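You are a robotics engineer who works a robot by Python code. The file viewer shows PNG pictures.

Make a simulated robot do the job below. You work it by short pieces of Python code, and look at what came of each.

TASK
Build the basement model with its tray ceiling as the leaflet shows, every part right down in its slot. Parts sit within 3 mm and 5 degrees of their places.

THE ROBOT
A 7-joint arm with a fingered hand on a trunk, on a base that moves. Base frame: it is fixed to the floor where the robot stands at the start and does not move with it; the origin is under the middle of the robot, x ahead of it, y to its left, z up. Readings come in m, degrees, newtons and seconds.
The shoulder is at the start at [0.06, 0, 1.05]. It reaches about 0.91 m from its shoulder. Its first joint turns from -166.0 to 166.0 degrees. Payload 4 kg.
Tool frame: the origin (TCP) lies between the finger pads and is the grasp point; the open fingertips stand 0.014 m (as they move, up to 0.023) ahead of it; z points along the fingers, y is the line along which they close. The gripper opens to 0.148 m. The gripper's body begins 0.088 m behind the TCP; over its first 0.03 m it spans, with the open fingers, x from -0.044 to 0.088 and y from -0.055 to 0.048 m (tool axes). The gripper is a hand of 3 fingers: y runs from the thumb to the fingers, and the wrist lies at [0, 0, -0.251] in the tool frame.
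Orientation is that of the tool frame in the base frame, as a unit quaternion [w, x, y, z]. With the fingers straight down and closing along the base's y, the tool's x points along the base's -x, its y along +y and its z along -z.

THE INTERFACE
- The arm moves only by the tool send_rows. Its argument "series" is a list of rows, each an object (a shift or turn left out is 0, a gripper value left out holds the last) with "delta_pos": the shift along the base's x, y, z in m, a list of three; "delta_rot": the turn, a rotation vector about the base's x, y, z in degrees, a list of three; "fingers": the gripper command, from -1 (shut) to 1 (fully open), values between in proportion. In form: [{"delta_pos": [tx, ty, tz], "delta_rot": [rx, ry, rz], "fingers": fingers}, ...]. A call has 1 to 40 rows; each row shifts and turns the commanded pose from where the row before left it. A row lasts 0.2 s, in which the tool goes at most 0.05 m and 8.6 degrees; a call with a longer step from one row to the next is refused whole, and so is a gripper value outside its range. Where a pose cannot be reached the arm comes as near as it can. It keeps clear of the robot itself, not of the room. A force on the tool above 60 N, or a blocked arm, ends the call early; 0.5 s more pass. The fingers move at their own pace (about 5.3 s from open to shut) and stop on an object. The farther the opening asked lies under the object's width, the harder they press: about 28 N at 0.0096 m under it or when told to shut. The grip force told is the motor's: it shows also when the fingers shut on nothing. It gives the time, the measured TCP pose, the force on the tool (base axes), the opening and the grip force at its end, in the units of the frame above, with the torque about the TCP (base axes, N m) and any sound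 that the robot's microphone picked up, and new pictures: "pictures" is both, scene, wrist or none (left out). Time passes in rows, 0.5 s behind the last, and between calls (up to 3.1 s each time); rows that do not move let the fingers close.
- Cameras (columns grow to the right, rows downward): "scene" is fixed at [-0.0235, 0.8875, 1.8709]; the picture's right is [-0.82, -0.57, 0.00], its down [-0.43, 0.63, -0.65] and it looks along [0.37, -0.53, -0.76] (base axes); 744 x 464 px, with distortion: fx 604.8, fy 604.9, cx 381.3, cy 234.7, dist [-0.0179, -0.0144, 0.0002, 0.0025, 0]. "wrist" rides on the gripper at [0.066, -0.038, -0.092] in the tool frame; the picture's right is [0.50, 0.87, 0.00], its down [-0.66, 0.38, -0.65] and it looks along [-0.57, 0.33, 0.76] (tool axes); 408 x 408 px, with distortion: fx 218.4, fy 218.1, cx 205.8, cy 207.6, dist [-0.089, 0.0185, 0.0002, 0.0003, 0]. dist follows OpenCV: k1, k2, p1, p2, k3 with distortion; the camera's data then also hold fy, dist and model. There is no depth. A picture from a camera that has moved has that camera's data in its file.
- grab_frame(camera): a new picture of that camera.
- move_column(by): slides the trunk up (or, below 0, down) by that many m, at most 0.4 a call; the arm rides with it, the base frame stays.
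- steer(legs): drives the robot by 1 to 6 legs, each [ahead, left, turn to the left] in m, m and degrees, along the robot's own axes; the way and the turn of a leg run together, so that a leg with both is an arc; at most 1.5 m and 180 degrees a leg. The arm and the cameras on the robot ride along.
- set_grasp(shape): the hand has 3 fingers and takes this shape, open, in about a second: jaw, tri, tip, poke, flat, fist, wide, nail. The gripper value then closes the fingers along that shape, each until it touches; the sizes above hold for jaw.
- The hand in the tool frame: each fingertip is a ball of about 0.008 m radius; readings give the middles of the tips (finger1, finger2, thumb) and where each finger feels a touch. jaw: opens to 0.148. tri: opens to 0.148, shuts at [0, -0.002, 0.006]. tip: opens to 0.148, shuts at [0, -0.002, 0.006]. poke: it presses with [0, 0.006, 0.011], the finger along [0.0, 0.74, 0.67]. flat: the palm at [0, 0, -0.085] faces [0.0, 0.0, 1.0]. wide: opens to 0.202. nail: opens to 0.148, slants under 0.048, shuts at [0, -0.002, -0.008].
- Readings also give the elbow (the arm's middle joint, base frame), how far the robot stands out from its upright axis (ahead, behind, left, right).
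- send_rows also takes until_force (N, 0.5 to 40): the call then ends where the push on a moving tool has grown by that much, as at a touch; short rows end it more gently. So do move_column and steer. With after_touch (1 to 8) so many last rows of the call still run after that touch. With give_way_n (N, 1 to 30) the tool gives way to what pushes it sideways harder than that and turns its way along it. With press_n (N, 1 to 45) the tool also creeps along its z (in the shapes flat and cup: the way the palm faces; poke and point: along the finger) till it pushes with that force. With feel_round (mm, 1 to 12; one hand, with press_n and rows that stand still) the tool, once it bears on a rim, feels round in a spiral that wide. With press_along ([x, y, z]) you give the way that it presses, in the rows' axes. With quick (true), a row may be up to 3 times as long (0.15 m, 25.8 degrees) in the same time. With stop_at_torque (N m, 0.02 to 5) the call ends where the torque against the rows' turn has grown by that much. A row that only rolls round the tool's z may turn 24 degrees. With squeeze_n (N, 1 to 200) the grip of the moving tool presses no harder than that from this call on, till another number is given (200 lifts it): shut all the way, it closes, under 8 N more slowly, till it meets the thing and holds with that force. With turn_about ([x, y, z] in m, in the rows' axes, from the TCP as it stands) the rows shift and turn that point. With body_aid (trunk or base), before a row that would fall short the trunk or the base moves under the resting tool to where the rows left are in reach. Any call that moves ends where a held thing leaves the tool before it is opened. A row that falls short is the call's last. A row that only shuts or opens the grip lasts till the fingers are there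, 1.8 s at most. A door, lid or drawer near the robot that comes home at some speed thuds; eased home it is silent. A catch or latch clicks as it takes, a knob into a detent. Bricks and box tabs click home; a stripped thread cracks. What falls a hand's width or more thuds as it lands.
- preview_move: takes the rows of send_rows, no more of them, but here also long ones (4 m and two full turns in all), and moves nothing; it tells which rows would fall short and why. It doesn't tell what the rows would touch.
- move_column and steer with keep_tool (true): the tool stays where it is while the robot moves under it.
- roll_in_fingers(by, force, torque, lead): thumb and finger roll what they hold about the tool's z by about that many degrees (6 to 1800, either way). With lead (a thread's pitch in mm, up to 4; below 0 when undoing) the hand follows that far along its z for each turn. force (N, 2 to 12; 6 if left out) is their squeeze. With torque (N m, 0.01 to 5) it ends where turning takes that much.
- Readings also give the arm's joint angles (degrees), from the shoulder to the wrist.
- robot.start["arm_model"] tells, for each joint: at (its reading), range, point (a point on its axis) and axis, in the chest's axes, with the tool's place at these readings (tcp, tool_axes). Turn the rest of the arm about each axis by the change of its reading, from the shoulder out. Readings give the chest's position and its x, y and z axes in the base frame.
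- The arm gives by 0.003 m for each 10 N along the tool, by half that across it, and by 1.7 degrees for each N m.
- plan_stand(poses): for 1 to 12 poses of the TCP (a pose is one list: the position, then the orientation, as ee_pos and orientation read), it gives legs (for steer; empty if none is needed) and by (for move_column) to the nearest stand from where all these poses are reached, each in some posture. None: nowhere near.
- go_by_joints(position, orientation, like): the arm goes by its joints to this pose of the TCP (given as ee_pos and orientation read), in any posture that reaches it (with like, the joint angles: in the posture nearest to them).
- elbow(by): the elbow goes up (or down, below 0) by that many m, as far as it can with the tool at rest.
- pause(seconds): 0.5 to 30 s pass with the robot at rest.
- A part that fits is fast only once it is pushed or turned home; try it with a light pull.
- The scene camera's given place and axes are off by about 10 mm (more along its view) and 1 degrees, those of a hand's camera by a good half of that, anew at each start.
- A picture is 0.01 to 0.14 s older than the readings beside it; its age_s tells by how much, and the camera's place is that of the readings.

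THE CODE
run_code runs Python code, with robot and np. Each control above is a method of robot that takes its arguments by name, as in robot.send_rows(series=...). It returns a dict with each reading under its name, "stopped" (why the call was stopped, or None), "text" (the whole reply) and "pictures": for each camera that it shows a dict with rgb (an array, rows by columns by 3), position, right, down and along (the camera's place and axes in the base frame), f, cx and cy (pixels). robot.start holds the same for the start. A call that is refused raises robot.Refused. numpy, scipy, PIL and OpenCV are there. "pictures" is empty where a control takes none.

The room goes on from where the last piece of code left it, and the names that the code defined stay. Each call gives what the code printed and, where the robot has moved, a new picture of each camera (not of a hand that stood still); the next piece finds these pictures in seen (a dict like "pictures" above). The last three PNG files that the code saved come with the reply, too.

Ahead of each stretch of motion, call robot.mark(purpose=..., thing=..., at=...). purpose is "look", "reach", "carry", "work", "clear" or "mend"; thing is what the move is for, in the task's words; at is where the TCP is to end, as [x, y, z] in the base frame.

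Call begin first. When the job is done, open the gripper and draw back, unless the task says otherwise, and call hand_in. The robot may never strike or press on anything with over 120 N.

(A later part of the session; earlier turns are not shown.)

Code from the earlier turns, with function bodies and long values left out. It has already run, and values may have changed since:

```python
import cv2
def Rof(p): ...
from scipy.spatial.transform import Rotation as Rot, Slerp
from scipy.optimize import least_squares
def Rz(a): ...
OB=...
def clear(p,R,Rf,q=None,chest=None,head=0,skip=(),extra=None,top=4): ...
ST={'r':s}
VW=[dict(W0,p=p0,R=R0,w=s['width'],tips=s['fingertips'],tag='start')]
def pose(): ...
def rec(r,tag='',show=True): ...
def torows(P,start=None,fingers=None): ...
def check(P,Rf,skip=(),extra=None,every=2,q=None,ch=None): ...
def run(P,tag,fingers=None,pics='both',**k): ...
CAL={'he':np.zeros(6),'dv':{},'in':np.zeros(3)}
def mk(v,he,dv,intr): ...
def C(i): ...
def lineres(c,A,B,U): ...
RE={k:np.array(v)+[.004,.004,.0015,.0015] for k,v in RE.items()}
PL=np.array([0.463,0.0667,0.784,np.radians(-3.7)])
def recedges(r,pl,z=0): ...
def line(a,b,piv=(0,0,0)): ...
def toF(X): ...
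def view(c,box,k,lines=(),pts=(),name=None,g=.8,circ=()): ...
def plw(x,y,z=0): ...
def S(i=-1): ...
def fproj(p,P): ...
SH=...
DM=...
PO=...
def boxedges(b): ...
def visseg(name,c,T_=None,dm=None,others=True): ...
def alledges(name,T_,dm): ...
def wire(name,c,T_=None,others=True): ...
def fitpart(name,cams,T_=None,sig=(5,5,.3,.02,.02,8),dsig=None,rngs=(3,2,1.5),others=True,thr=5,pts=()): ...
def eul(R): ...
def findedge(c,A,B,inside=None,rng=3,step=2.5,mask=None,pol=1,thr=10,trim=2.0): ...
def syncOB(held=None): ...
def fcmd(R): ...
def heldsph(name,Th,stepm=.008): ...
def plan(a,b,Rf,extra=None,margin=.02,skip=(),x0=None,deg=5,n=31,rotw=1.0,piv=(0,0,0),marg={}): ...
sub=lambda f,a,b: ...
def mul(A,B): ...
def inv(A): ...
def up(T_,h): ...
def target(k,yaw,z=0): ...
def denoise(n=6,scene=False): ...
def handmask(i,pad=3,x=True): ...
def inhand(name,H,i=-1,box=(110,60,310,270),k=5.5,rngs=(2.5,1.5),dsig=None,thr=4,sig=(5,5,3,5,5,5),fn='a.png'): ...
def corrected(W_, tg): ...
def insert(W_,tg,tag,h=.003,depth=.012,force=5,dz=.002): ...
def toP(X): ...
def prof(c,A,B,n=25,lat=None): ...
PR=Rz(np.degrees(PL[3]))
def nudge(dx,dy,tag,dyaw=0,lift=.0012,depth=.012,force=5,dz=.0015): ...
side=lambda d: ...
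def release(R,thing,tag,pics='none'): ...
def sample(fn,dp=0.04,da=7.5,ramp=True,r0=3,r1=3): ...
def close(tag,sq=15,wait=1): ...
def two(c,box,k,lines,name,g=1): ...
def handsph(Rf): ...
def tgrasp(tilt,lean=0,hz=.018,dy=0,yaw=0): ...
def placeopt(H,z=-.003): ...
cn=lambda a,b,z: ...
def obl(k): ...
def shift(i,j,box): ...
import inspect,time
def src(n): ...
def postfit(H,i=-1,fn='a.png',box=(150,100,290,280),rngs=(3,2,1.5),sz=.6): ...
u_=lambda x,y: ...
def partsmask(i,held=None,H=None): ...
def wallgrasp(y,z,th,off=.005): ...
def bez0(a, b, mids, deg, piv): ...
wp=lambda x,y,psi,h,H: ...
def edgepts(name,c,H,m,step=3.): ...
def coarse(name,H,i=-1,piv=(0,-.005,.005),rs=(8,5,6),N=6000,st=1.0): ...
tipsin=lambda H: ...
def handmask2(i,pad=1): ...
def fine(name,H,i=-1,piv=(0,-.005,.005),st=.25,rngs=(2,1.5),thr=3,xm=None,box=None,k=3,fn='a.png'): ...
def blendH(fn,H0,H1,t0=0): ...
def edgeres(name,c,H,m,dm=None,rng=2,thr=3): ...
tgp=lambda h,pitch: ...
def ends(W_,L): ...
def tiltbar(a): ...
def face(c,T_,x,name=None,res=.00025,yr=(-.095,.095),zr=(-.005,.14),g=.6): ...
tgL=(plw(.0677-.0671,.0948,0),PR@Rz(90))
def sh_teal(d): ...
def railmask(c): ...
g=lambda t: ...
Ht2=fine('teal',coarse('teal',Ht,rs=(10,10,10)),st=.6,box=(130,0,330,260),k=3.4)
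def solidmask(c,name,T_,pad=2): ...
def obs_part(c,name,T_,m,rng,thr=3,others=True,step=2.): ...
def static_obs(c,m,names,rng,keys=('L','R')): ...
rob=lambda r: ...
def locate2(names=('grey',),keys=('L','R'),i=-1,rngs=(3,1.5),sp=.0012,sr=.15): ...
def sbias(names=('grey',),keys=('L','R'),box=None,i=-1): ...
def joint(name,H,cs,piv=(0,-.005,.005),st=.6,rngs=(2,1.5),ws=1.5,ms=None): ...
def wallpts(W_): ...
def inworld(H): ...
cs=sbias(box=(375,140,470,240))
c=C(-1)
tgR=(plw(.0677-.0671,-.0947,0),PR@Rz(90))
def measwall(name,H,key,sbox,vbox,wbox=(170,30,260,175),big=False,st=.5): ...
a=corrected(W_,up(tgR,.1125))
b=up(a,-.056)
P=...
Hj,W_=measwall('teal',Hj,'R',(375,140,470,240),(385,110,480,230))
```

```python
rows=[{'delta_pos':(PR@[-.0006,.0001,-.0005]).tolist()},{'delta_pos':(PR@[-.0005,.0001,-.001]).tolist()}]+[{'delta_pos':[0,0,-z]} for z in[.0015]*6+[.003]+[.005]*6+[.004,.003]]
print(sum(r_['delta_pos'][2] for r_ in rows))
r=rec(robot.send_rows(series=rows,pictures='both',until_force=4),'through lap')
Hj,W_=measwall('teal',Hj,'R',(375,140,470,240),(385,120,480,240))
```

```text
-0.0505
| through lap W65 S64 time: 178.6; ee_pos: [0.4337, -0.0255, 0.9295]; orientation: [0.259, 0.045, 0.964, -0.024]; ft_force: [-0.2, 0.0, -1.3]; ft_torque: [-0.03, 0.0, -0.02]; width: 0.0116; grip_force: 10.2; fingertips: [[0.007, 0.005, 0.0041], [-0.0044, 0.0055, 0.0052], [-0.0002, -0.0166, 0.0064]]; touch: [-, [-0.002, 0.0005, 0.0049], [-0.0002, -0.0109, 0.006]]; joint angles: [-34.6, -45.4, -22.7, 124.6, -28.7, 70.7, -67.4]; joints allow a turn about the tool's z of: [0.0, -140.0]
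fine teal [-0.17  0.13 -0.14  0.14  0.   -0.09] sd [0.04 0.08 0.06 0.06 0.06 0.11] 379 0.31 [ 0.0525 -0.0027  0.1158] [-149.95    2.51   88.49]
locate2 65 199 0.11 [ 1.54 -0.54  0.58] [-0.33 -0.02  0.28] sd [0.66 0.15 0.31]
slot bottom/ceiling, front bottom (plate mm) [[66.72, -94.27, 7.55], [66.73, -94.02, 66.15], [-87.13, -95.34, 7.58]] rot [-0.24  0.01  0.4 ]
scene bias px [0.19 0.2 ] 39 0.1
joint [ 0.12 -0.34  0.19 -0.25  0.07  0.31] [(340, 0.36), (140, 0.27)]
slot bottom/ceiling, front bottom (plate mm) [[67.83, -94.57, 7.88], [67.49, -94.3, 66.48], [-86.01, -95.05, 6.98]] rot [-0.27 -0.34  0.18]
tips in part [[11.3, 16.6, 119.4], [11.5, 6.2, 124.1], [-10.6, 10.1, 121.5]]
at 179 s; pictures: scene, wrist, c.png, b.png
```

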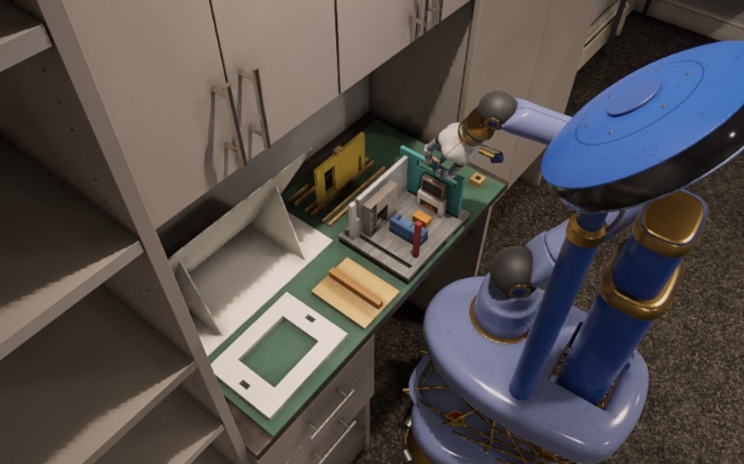

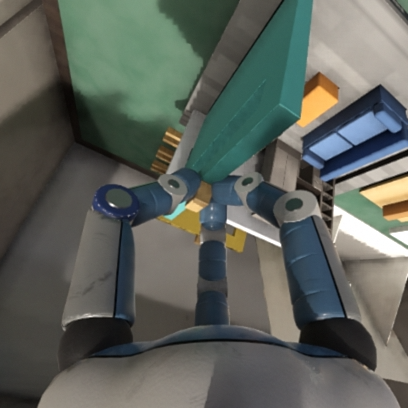

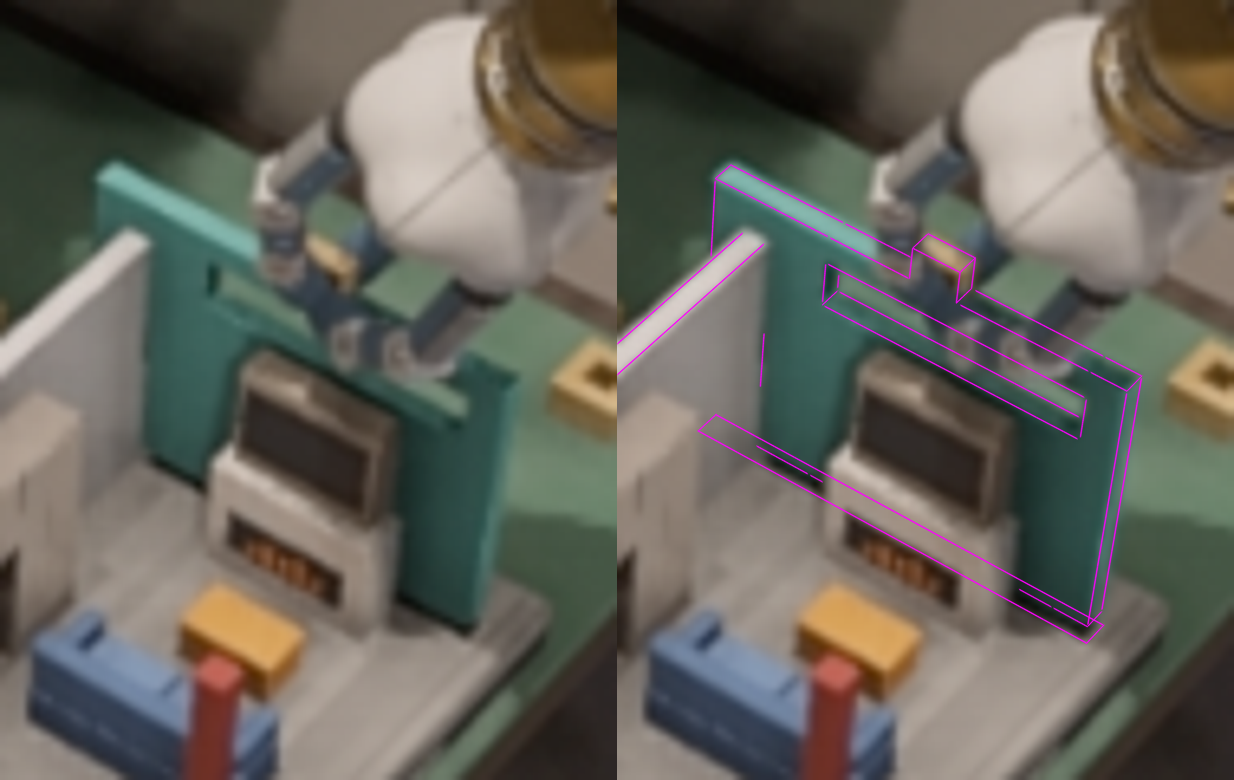

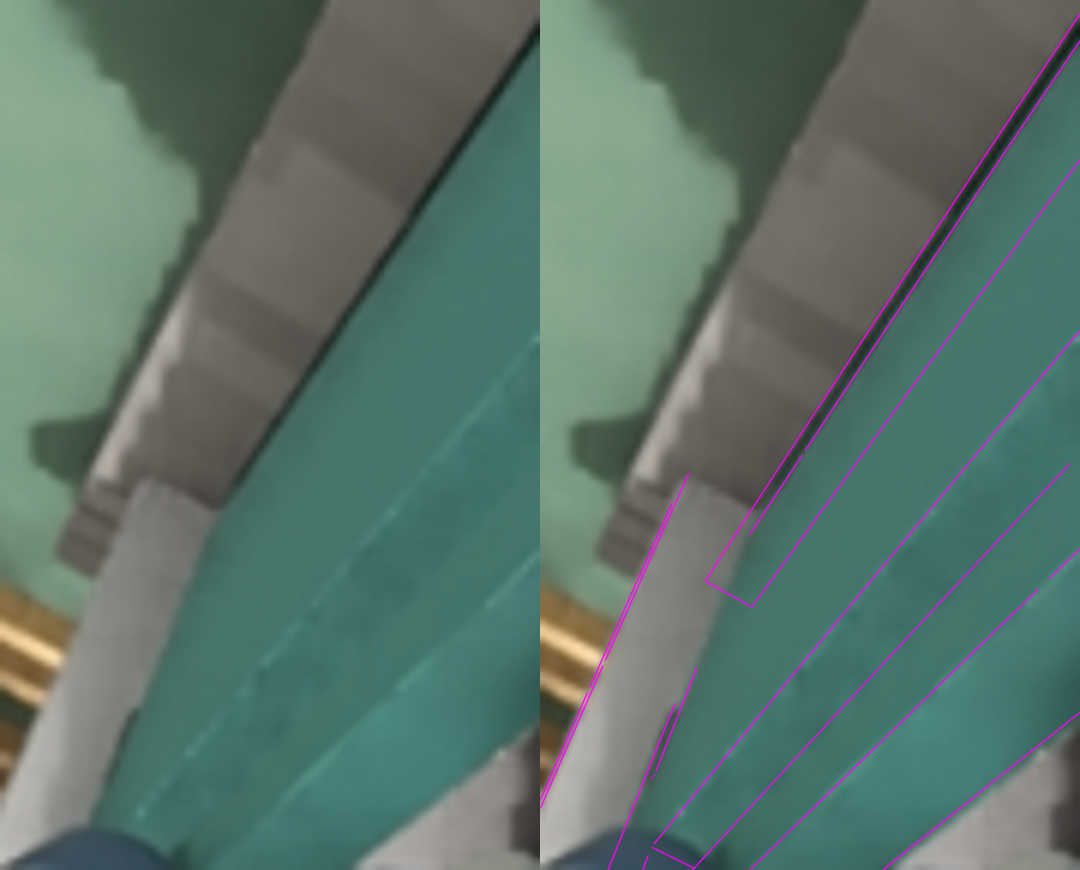

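```python
rows=[{'delta_pos':(PR@[.0004,0,-.002]).tolist(),'delta_rot':[0,0,-.2]},{'delta_pos':[0,0,-.002]}]+[{'delta_pos':[0,0,-.0015]}]*6
r=rec(robot.send_rows(series=rows,pictures='both',until_force=4),'into slot R')
Hj,W_=measwall('teal',Hj,'R',(375,140,470,240),(385,120,480,240))
syncOB('teal');c=C(-1)
for Rf in(.012,.02,.025): print(Rf,clear(c['pt'],c['Rt'],Rf))
```

```text
| into slot R W66 S65 time: 180.4; ee_pos: [0.4347, -0.026, 0.9175]; orientation: [0.258, 0.049, 0.964, -0.026]; ft_force: [0.7, 0.2, -1.5]; ft_torque: [-0.01, 0.06, 0.0]; width: 0.0116; grip_force: 10.5; fingertips: [[0.007, 0.005, 0.0041], [-0.0044, 0.0055, 0.0052], [-0.0002, -0.0166, 0.0064]]; touch: [-, [-0.002, 0.0016, 0.005], [-0.0001, -0.0111, 0.0051]]; joint angles: [-36.7, -46.4, -23.9, 127.0, -30.9, 69.6, -64.7]; joints allow a turn about the tool's z of: [0.0, -140.0]
fine teal [-0.57  0.86 -0.6  -0.08  0.24 -0.15] sd [0.04 0.08 0.06 0.06 0.07 0.11] 421 0.66 [ 0.0532 -0.0019  0.1155] [-149.44    2.97   88.11]
locate2 66 147 0.17 [ 2.03 -0.47 -1.05] [-0.1  -0.03 -0.07] sd [0.8  0.22 0.35]
slot bottom/ceiling, front bottom (plate mm) [[67.68, -94.0, -7.22], [68.3, -94.09, 51.38], [-86.16, -94.35, -5.59]] rot [0.09 0.6  0.13]
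scene bias px [0.18 0.18] 39 0.09
joint [ 0.1  -0.31  0.25 -0.18 -0.44 -0.81] [(319, 0.29), (120, 0.27)]
slot bottom/ceiling, front bottom (plate mm) [[68.1, -94.7, -5.98], [68.38, -94.81, 52.61], [-85.75, -94.35, -5.23]] rot [ 0.11  0.28 -0.13]
tips in part [[11.5, 16.2, 118.4], [11.6, 5.8, 123.2], [-10.4, 9.9, 120.6]]
0.012 [(0.0074, 'tip', 'fire#1'), (0.0137, 'fing', 'fire#1'), (0.0524, 'tip', 'fire#0'), (0.0543, 'tip', 'grey#1')]
0.02 [(0.0039, 'tip', 'fire#1'), (0.0105, 'fing', 'fire#1'), (0.0488, 'tip', 'grey#1'), (0.0489, 'tip', 'fire#0')]
0.025 [(0.0016, 'tip', 'fire#1'), (0.0091, 'fing', 'fire#1'), (0.0456, 'tip', 'grey#1'), (0.0466, 'tip', 'fire#0')]
at 180 s; pictures: scene, wrist, c.png, b.png
```

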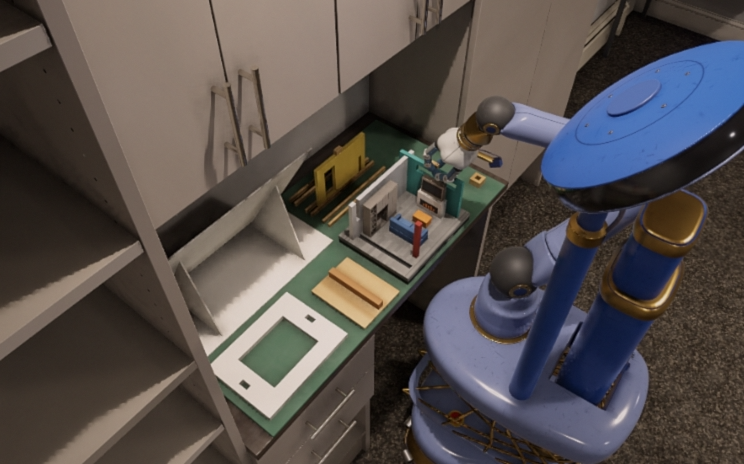

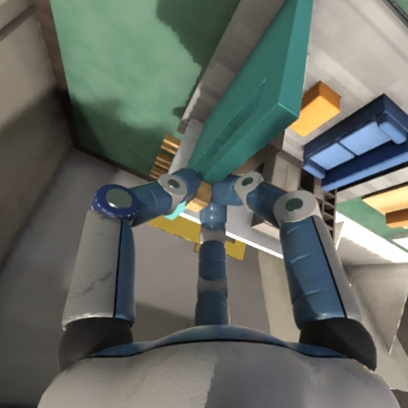

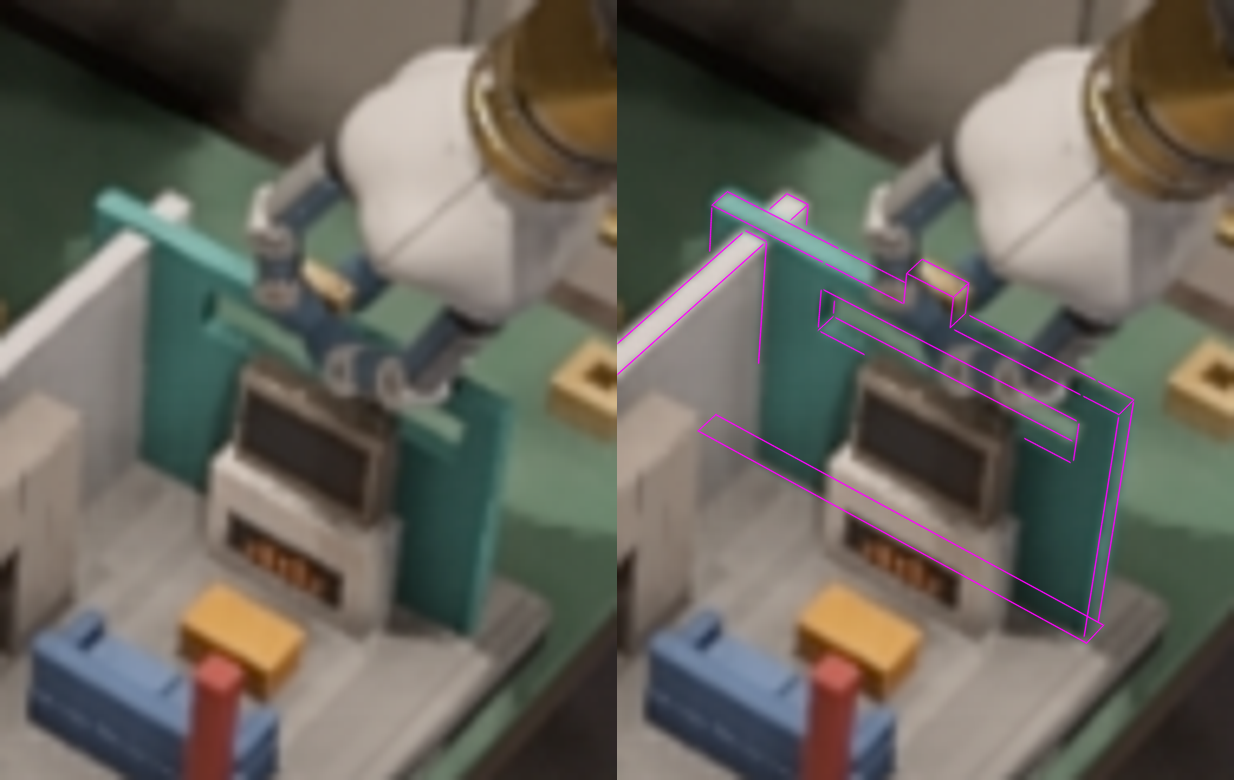

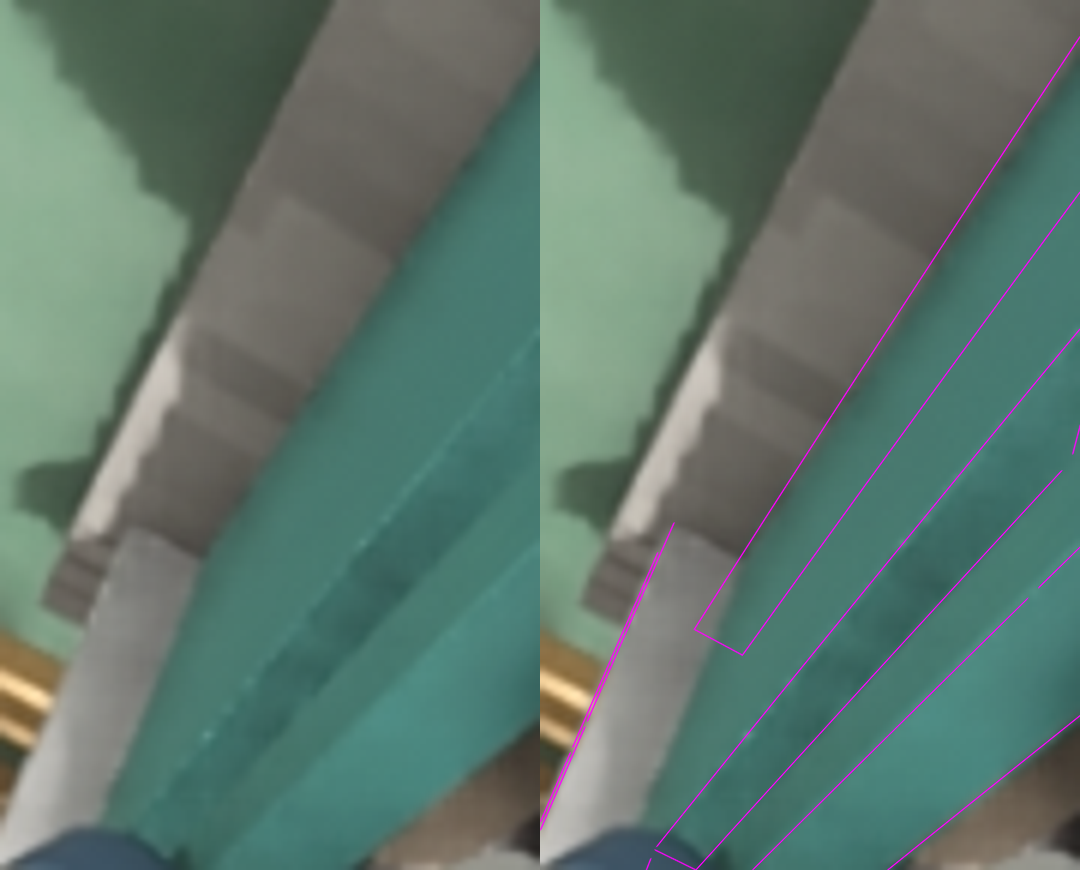

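```python
robot.mark(purpose='clear',thing='window wall',at=(pose()[0]+[0,0,.012]).tolist())
r=rec(robot.send_rows(series=[{'fingers':float(fcmd(.0205))},{'delta_pos':[0,-.0006,.003]},{'delta_pos':[0,0,.004],'fingers':float(fcmd(.026))},{'delta_pos':[0,0,.005]}],pictures='both'),'release teal')
denoise(5,True)
PO['teal']=up(tgR,-.0085);locate2();c=C(-1);cs=sbias(box=(375,140,470,240))
Tt,_=fitpart('teal',[(c,handmask2(-1)),(cs,None)],sig=(1,.7,3,2,1,.4),rngs=(4,2.5,1.5),thr=3);wallpts(Tt)
two(cs,(385,120,480,240),6.5,wire('teal',cs,Tt)+wire('grey',cs)+wire('fire',cs),'c.png',g=.8)
two(c,(130,0,330,260),3.4,wire('teal',c,Tt)+wire('grey',c)+wire('fire',c),'b.png',g=.8)
```

```text
| release teal W67 S66 time: 182.6; ee_pos: [0.4342, -0.027, 0.9295]; orientation: [0.258, 0.049, 0.964, -0.026]; ft_force: [-0.7, -0.5, -1.1]; ft_torque: [-0.01, -0.03, -0.02]; width: 0.0372; grip_force: 0.0; fingertips: [[0.0216, 0.0126, 0.0057], [-0.0223, 0.0133, 0.0061], [0.0004, -0.0261, 0.0058]]; joint angles: [-36.8, -46.0, -23.5, 124.7, -30.3, 71.4, -65.4]; joints allow a turn about the tool's z of: [0.0, -140.0]
locate2 67 168 0.2 [ 2.68 -0.04 -1.04] [-0.09 -0.06 -0.01] sd [0.74 0.24 0.38]
scene bias px [0.01 0.35] 45 0.08
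teal d [-0.41 -0.06  0.91 -0.14 -0.07  0.32] sd [0.18 0.12 0.13 0.06 0.07 0.04] n [(319, np.float64(0.31)), (94, np.float64(0.21))] dims 
slot bottom/ceiling, front bottom (plate mm) [[67.3, -94.41, -7.49], [67.21, -94.27, 51.11], [-86.55, -95.27, -7.71]] rot [-0.14 -0.08  0.32]
at 183 s; pictures: scene, wrist, c.png, b.png
```

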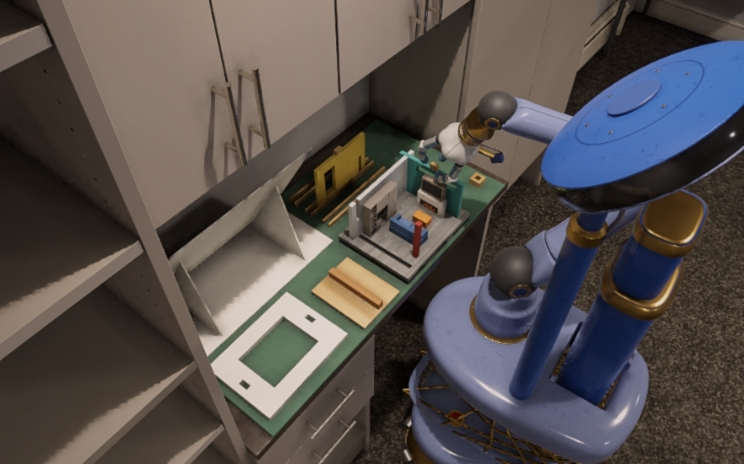

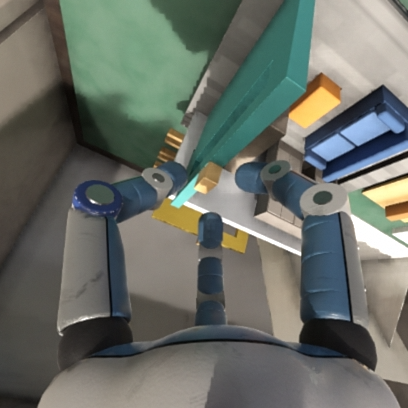

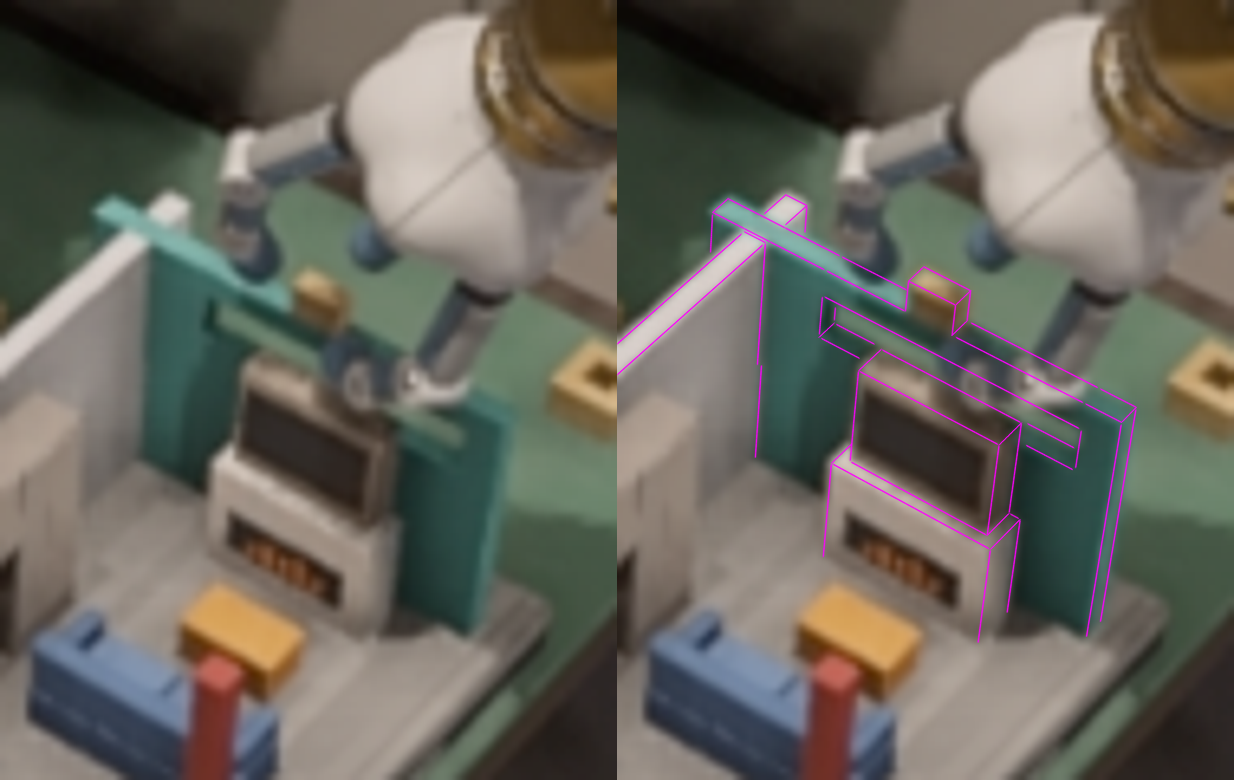

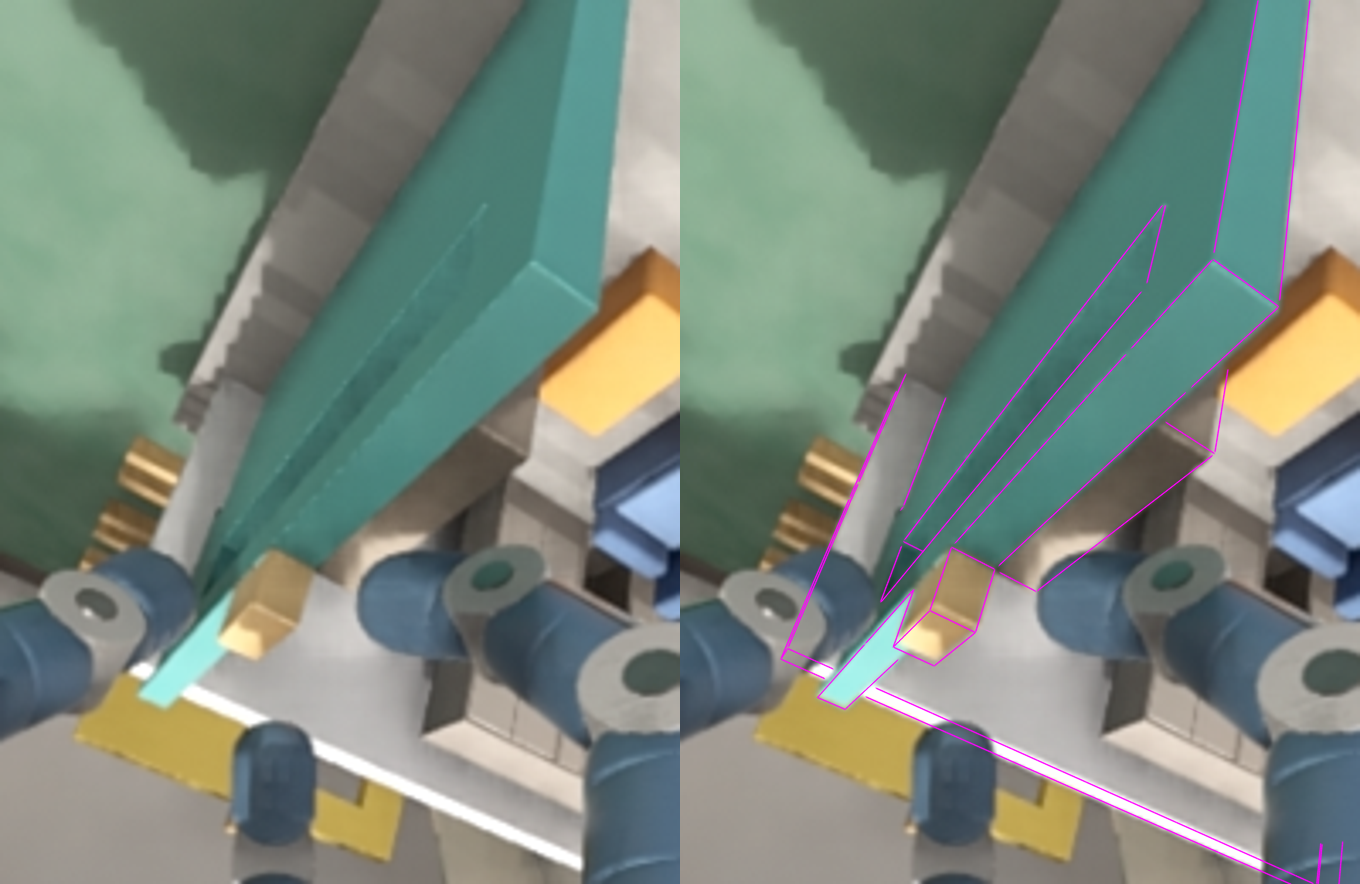

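```python
PO['teal']=(plw(.0003,-.0948,-.0082),PR@Rz(90.2));DM['yellow'][6:9]=[.0068,.0196,.014];DM['yellow'][11]=.015;syncOB()
for th in(-24,-28,-33):
    gY=wallgrasp(-.005,.106,th);Gy=mul(PO['yellow'],gY);print(th,clear(*Gy,.026,skip=[k for k in OB if 'yellow' in k]),clear(*mul(up(tgL,-.0085),gY),.026))
gY=wallgrasp(-.005,.106,-28);Gy=mul(PO['yellow'],gY)
t0=time.time()
fnY=plan(pose(),Gy,.026,margin=.022,x0=[-.005,0,.045,0,-.03,0],deg=6,n=35,marg={'teal':.016,'yellow':.010,'cab':.028,'h1':.028,'fire':.018},rotw=1.0)
P=sample(fnY,dp=.03);print(len(P),time.time()-t0);check(P,.026,every=1)
```

```text
-24 [(0.0173, 'cam', 'leaf'), (0.0535, 'wrist', 'cab'), (0.0571, 'palm', 'leaf'), (0.0669, 'wrist', 'leaf')] [(0.0224, 'tip', 'bar#0'), (0.0264, 'tip', 'grey#3'), (0.0271, 'fing', 'grey#3'), (0.0358, 'fing', 'bar#0')]
-28 [(0.0166, 'cam', 'leaf'), (0.0463, 'palm', 'leaf'), (0.0556, 'wrist', 'leaf'), (0.0614, 'wrist', 'cab')] [(0.0224, 'tip', 'bar#0'), (0.0281, 'tip', 'grey#3'), (0.0298, 'fing', 'grey#3'), (0.0365, 'tip', 'grey#1')]
-33 [(0.0182, 'cam', 'leaf'), (0.0335, 'palm', 'leaf'), (0.0438, 'wrist', 'leaf'), (0.0596, 'fing', 'leaf')] [(0.0223, 'tip', 'bar#0'), (0.0297, 'tip', 'grey#3'), (0.0332, 'fing', 'grey#3'), (0.0372, 'tip', 'grey#1')]
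min clearances [('yellow#2', (0.0053), (1.0)), ('yellow#3', (0.0069), (0.95)), ('teal#5', (0.0072), (0.0)), ('yellow#5', (0.0079), (0.96)), ('teal#3', (0.0087), (0.0)), ('fire#1', (0.0144), (0.0))] q6 94.0 L 0.591 len 0.333
    [0.079 0.201 0.93 ] tilt 30.0;    [0.101 0.215 0.959] tilt 35.0;    [0.131 0.231 0.971] tilt 40.0;    [0.167 0.248 0.977] tilt 45.0;    [0.204 0.265 0.98 ] tilt 49.0;    [0.242 0.278 0.981] tilt 51.0;    [0.275 0.286 0.973] tilt 49.0;    [0.299 0.284 0.947] tilt 40.0;    [0.307 0.272 0.885] tilt 28.0;
17 10.94933795928955
0 [ 0.438 -0.025  0.937] [-36. -45. -22. 124. -30.  71. -63.] 0.0 [(0.0099, 'tip', 'teal#3'), (0.0135, 'tip', 'teal#5'), (0.0216, 'tip', 'fire#1')]
1 [ 0.446 -0.02   0.949] [-34. -42. -19. 122. -31.  71. -58.] 0.0 [(0.0172, 'tip', 'teal#3'), (0.0262, 'tip', 'teal#5'), (0.0335, 'tip', 'fire#1')]
2 [ 0.462 -0.012  0.962] [-31. -38. -15. 121. -32.  69. -50.] 0.0 [(0.0287, 'tip', 'teal#3'), (0.0418, 'tip', 'teal#5'), (0.0453, 'fing', 'teal#3')]
3 [ 0.481 -0.003  0.969] [-28. -34. -11. 119. -35.  67. -41.] 0.0 [(0.0406, 'tip', 'teal#3'), (0.0498, 'tip', 'teal#5'), (0.051, 'tip', 'grey#1')]
4 [0.501 0.006 0.974] [-25. -30.  -7. 118. -37.  65. -31.] 0.0 [(0.0431, 'tip', 'grey#1'), (0.0525, 'fing', 'grey#1'), (0.0547, 'tip', 'teal#3')]
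5 [0.523 0.015 0.977] [-23. -26.  -4. 117. -40.  64. -20.] 0.0 [(0.0436, 'tip', 'grey#1'), (0.0464, 'fing', 'grey#1'), (0.0599, 'tip', 'teal#1')]
6 [0.546 0.023 0.979] [-21. -21.  -0. 115. -44.  63. -10.] 0.0 [(0.0496, 'fing', 'grey#1'), (0.0505, 'tip', 'grey#1'), (0.0653, 'tip', 'teal#0')]
7 [0.569 0.031 0.981] [-19. -16.   2. 112. -47.  64.   1.] 0.0 [(0.0627, 'fing', 'grey#1'), (0.0632, 'tip', 'grey#1'), (0.0725, 'tip', 'teal#0')]
8 [0.592 0.038 0.981] [-19. -11.   4. 108. -49.  65.  10.] 0.0 [(0.0606, 'fore', 'cab'), (0.0606, 'wrist', 'cab'), (0.0677, 'palm', 'cab')]
9 [0.615 0.043 0.979] [-18.  -5.   4. 103. -50.  67.  18.] 0.0 [(0.0436, 'wrist', 'cab'), (0.0437, 'fore', 'cab'), (0.0483, 'palm', 'leaf')]
10 [0.636 0.045 0.973] [-18.   0.   4.  97. -49.  70.  23.] 0.0 [(0.0259, 'palm', 'leaf'), (0.031, 'wrist', 'cab'), (0.0312, 'fore', 'cab')]
11 [0.651 0.045 0.96 ] [-17.   6.   3.  90. -45.  73.  24.] 0.0 [(0.0234, 'palm', 'leaf'), (0.0259, 'fore', 'cab'), (0.0289, 'wrist', 'cab')]
12 [0.66  0.041 0.943] [-15.  11.   3.  84. -40.  78.  23.] 0.0 [(0.0189, 'tip', 'yellow#3'), (0.022, 'palm', 'leaf'), (0.0252, 'fore', 'cab')]
13 [0.665 0.038 0.924] [-13.  16.   2.  78. -35.  83.  20.] 0.0 [(0.0076, 'tip', 'yellow#3'), (0.0141, 'tip', 'yellow#2'), (0.0143, 'tip', 'yellow#5')]
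14 [0.666 0.033 0.905] [-11.  22.   2.  72. -31.  88.  18.] 0.0 [(0.0067, 'tip', 'yellow#2'), (0.0071, 'tip', 'yellow#3'), (0.0082, 'tip', 'yellow#5')]
15 [0.666 0.031 0.892] [-10.  25.   2.  69. -29.  92.  16.] 0.0 [(0.006, 'tip', 'yellow#2'), (0.0085, 'tip', 'yellow#5'), (0.0098, 'tip', 'yellow#3')]
16 [0.666 0.029 0.885] [-10.  27.   2.  67. -28.  94.  15.] 0.0 [(0.0053, 'tip', 'yellow#2'), (0.0084, 'tip', 'yellow#5'), (0.0123, 'fing', 'yellow#5')]
at 183 s; pictures: none, as the robot has not moved
```

```python
syncOB('yellow');Hy=inv(gY)
a=up(Gy,.02);b=mul(up(tgL,.125),gY);ex=heldsph('yellow',Hy,.014)
fnC=plan(a,b,.013,extra=ex,margin=.02,x0=bez0(a,b,[wp(*v,Hy) for v in[(.295,.28,35,.03),(.285,.29,70,.05),(.275,.31,90,.12),(.2,.35,90,.17)]],7,np.zeros(3)),deg=7,n=40,rotw=[6,6,.3],marg={'rack':.012,'plate':.015,'cab':.024,'h1':.024},skip=('sofa','table','holder','fire','left','h2','right'))
PA=sample(fnC,dp=.03,da=6);print(len(PA),[(eul(PR.T@mul(p,Hy)[1]).round(0).tolist()) for p in PA[::2]])
syncOB()
print(robot.preview_move(series=torows(P+[a]+PA[1::2]+[b,mul(up(tgL,.06),gY),mul(up(tgL,-.008),gY)]))['text'])
```

```text
min clearances [('rack', (0.0076), (0.0)), ('leaf', (0.0098), (0.0)), ('grey#3', (0.0147), (1.0)), ('grey#1', (0.0148), (1.0)), ('desk', (0.0197), (0.0)), ('cab', (0.0229), (0.58))] q6 97.0 L 0.602 len 0.336
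    [0.307 0.272 0.905] tilt 28.0;    [0.284 0.29  0.927] tilt 33.0;    [0.27  0.307 0.962] tilt 40.0;    [0.258 0.324 1.001] tilt 44.0;    [0.242 0.34  1.037] tilt 46.0;    [0.217 0.355 1.06 ] tilt 45.0;    [0.182 0.368 1.065] tilt 42.0;    [0.14  0.379 1.053] tilt 36.0;    [0.095 0.39  1.032] tilt 28.0;
23 [[-0.0, -0.0, 2.0], [-1.0, -2.0, 12.0], [-2.0, -3.0, 24.0], [-4.0, -4.0, 36.0], [-6.0, -5.0, 48.0], [-9.0, -5.0, 60.0], [-12.0, -5.0, 72.0], [-16.0, -3.0, 83.0], [-18.0, 1.0, 90.0], [-13.0, 3.0, 90.0], [-5.0, 2.0, 90.0], [0.0, 0.0, 90.0]]
every row is in reach
fingertips at the last pose, as now bent (base frame): [[0.446, 0.175, 0.882], [0.485, 0.173, 0.903], [0.463, 0.135, 0.892]]
at 183 s; pictures: scene, wrist
```

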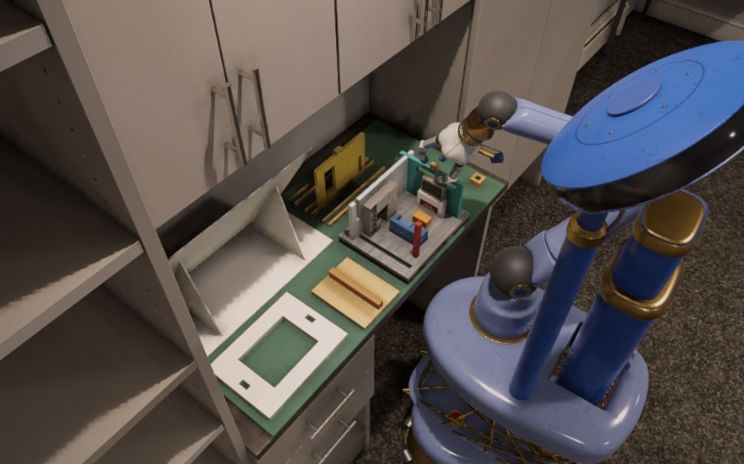

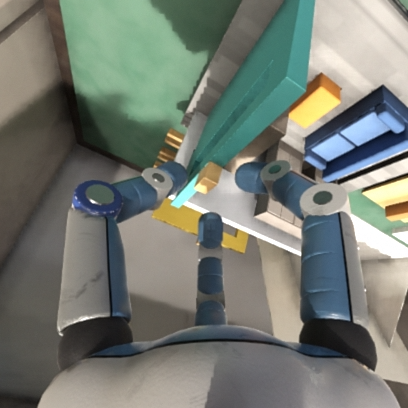

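```python
oth=[k for k in OB if not k.startswith('leaf')]
for p in P[9:]: print(toF(p[0]).round(3),clear(*p,.026,skip=oth,top=2))
def obwire(k):
    c_,R_,h_=OB[k];return [(c_+R_@A,c_+R_@B) for A,B,_,_ in boxedges(np.array([-h_,h_]))]
c58=C(59);cams=[(c58['pt']+c58['Rt']@s[:3],s[3]) for s in handsph(.02)['cam']]
view(S(58),(240,100,400,260),6,obwire('leaf'),name='a.png',circ=cams)
view(C(47),(150,0,350,150),5,obwire('leaf'),name='b.png')
c62=C(62);view(S(61),(440,30,540,140),8,name='c.png',circ=[(c62['pt']+c62['Rt']@s[:3],s[3]) for s in handsph(.02)['cam']])
```

```text
[0.255 0.282 0.979] [(0.0483, 'palm', 'leaf'), (0.0533, 'fing', 'leaf')]
[0.276 0.286 0.973] [(0.0259, 'palm', 'leaf'), (0.0397, 'fing', 'leaf')]
[0.292 0.286 0.96 ] [(0.0234, 'palm', 'leaf'), (0.0396, 'fing', 'leaf')]
[0.301 0.283 0.943] [(0.022, 'palm', 'leaf'), (0.0293, 'cam', 'leaf')]
[0.305 0.28  0.924] [(0.0242, 'cam', 'leaf'), (0.0242, 'palm', 'leaf')]
[0.307 0.276 0.905] [(0.0187, 'cam', 'leaf'), (0.0328, 'palm', 'leaf')]
[0.307 0.273 0.892] [(0.017, 'cam', 'leaf'), (0.0418, 'palm', 'leaf')]
[0.307 0.272 0.885] [(0.0166, 'cam', 'leaf'), (0.0463, 'palm', 'leaf')]
at 183 s; pictures: a.png, b.png, c.png
```

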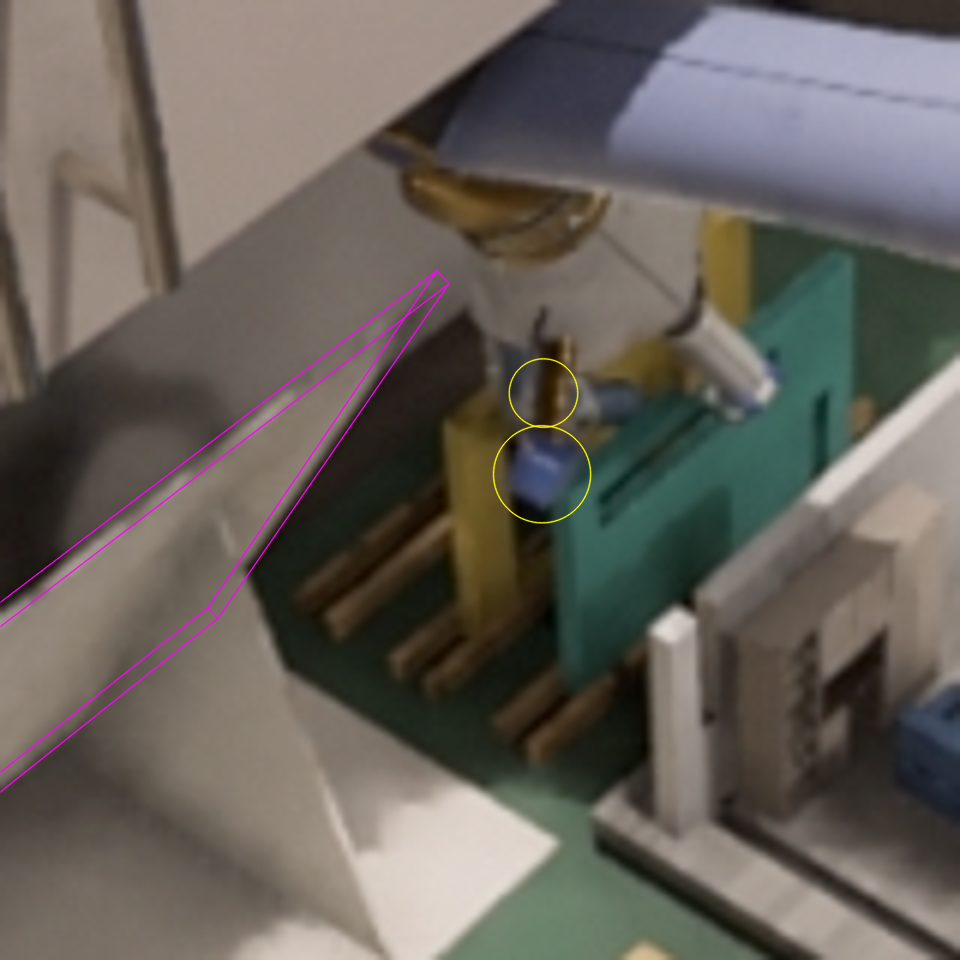

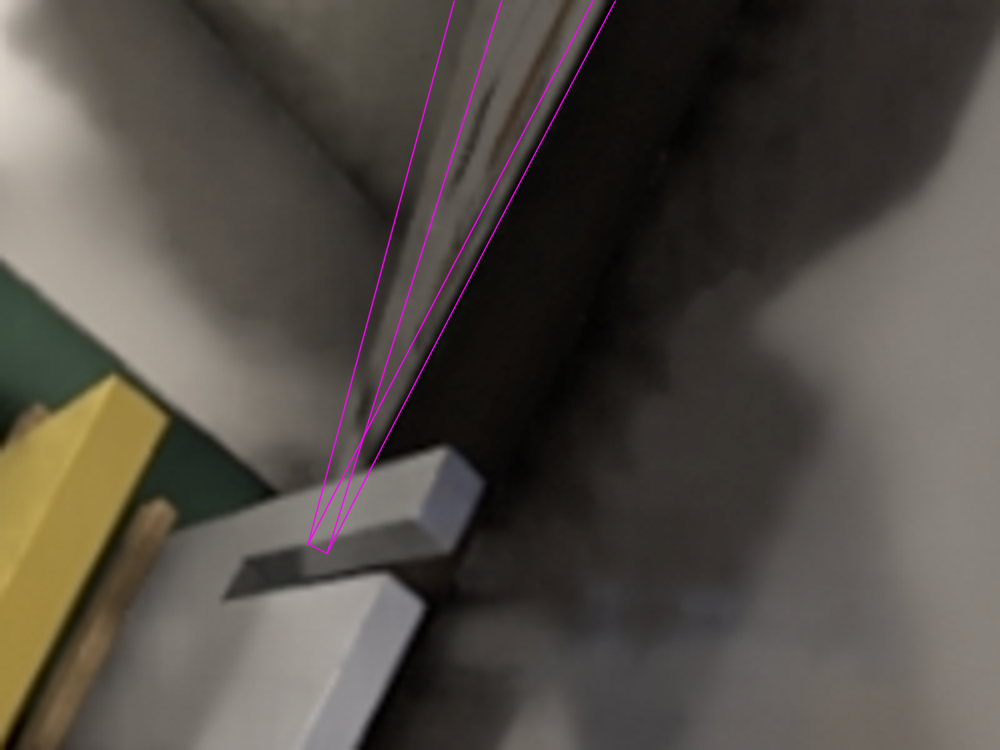

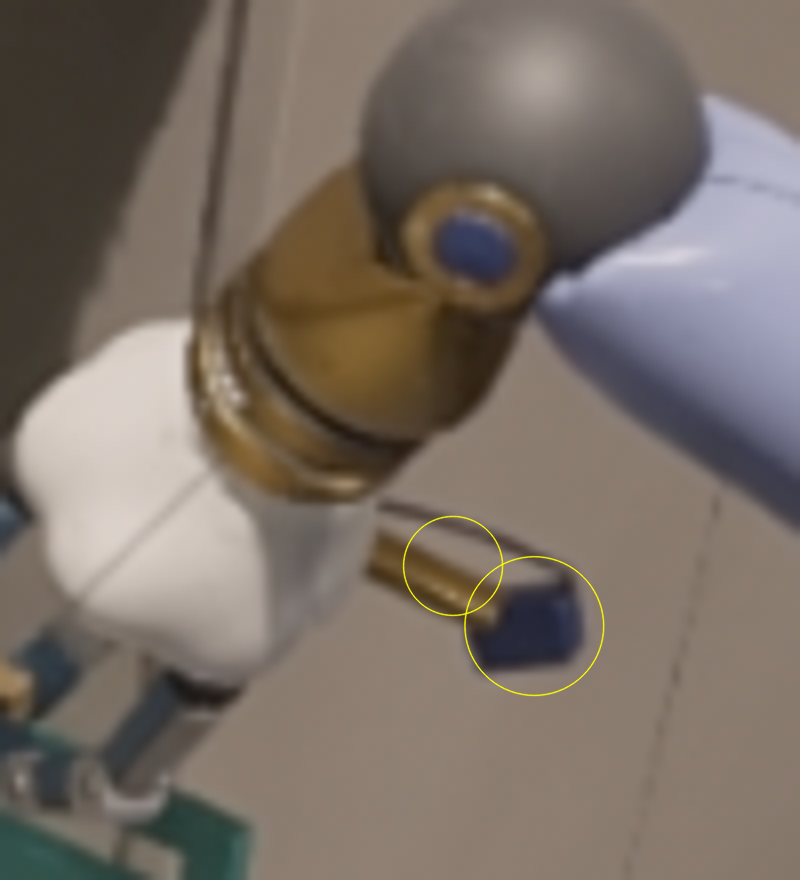

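```python
robot.mark(purpose='reach',thing='door wall',at=Gy[0].tolist())
r=run(sample(sub(fnY,0,.9),dp=.03),'to yellow')
denoise(5,True);c=C(-1)
Ty,_=fitpart('yellow',[(c,handmask2(-1))],sig=(3,3,3,.1,1.5,1),rngs=(4,2.5,1.5),thr=3)
view(c,(0,0,408,408),2.6,wire('grey',c)+wire('yellow',c,Ty)+wire('teal',c),name='a.png',g=.7)
view(S(-1),(320,120,500,290),6,name='b.png')
```

```text
| to yellow W68 S67 time: 185.7; ee_pos: [0.662, 0.0423, 0.9369]; orientation: [0.307, 0.668, 0.671, -0.092]; ft_force: [0.8, 0.7, -0.9]; ft_torque: [-0.02, -0.01, 0.01]; width: 0.0371; grip_force: 0.0; fingertips: [[0.0216, 0.0126, 0.0057], [-0.0223, 0.0133, 0.0061], [0.0004, -0.0261, 0.0058]]; joint angles: [-23.5, 12.8, -8.5, 82.0, -35.2, 78.1, 20.4]; joints allow a turn about the tool's z of: [150.0, -190.0]
yellow d [ 0.29  2.04 -0.85 -0.19  0.04 -0.31] sd [0.11 0.15 0.09 0.06 0.06 0.05] n [(357, np.float64(0.18))] dims
at 186 s; pictures: scene, wrist, a.png, b.png
```

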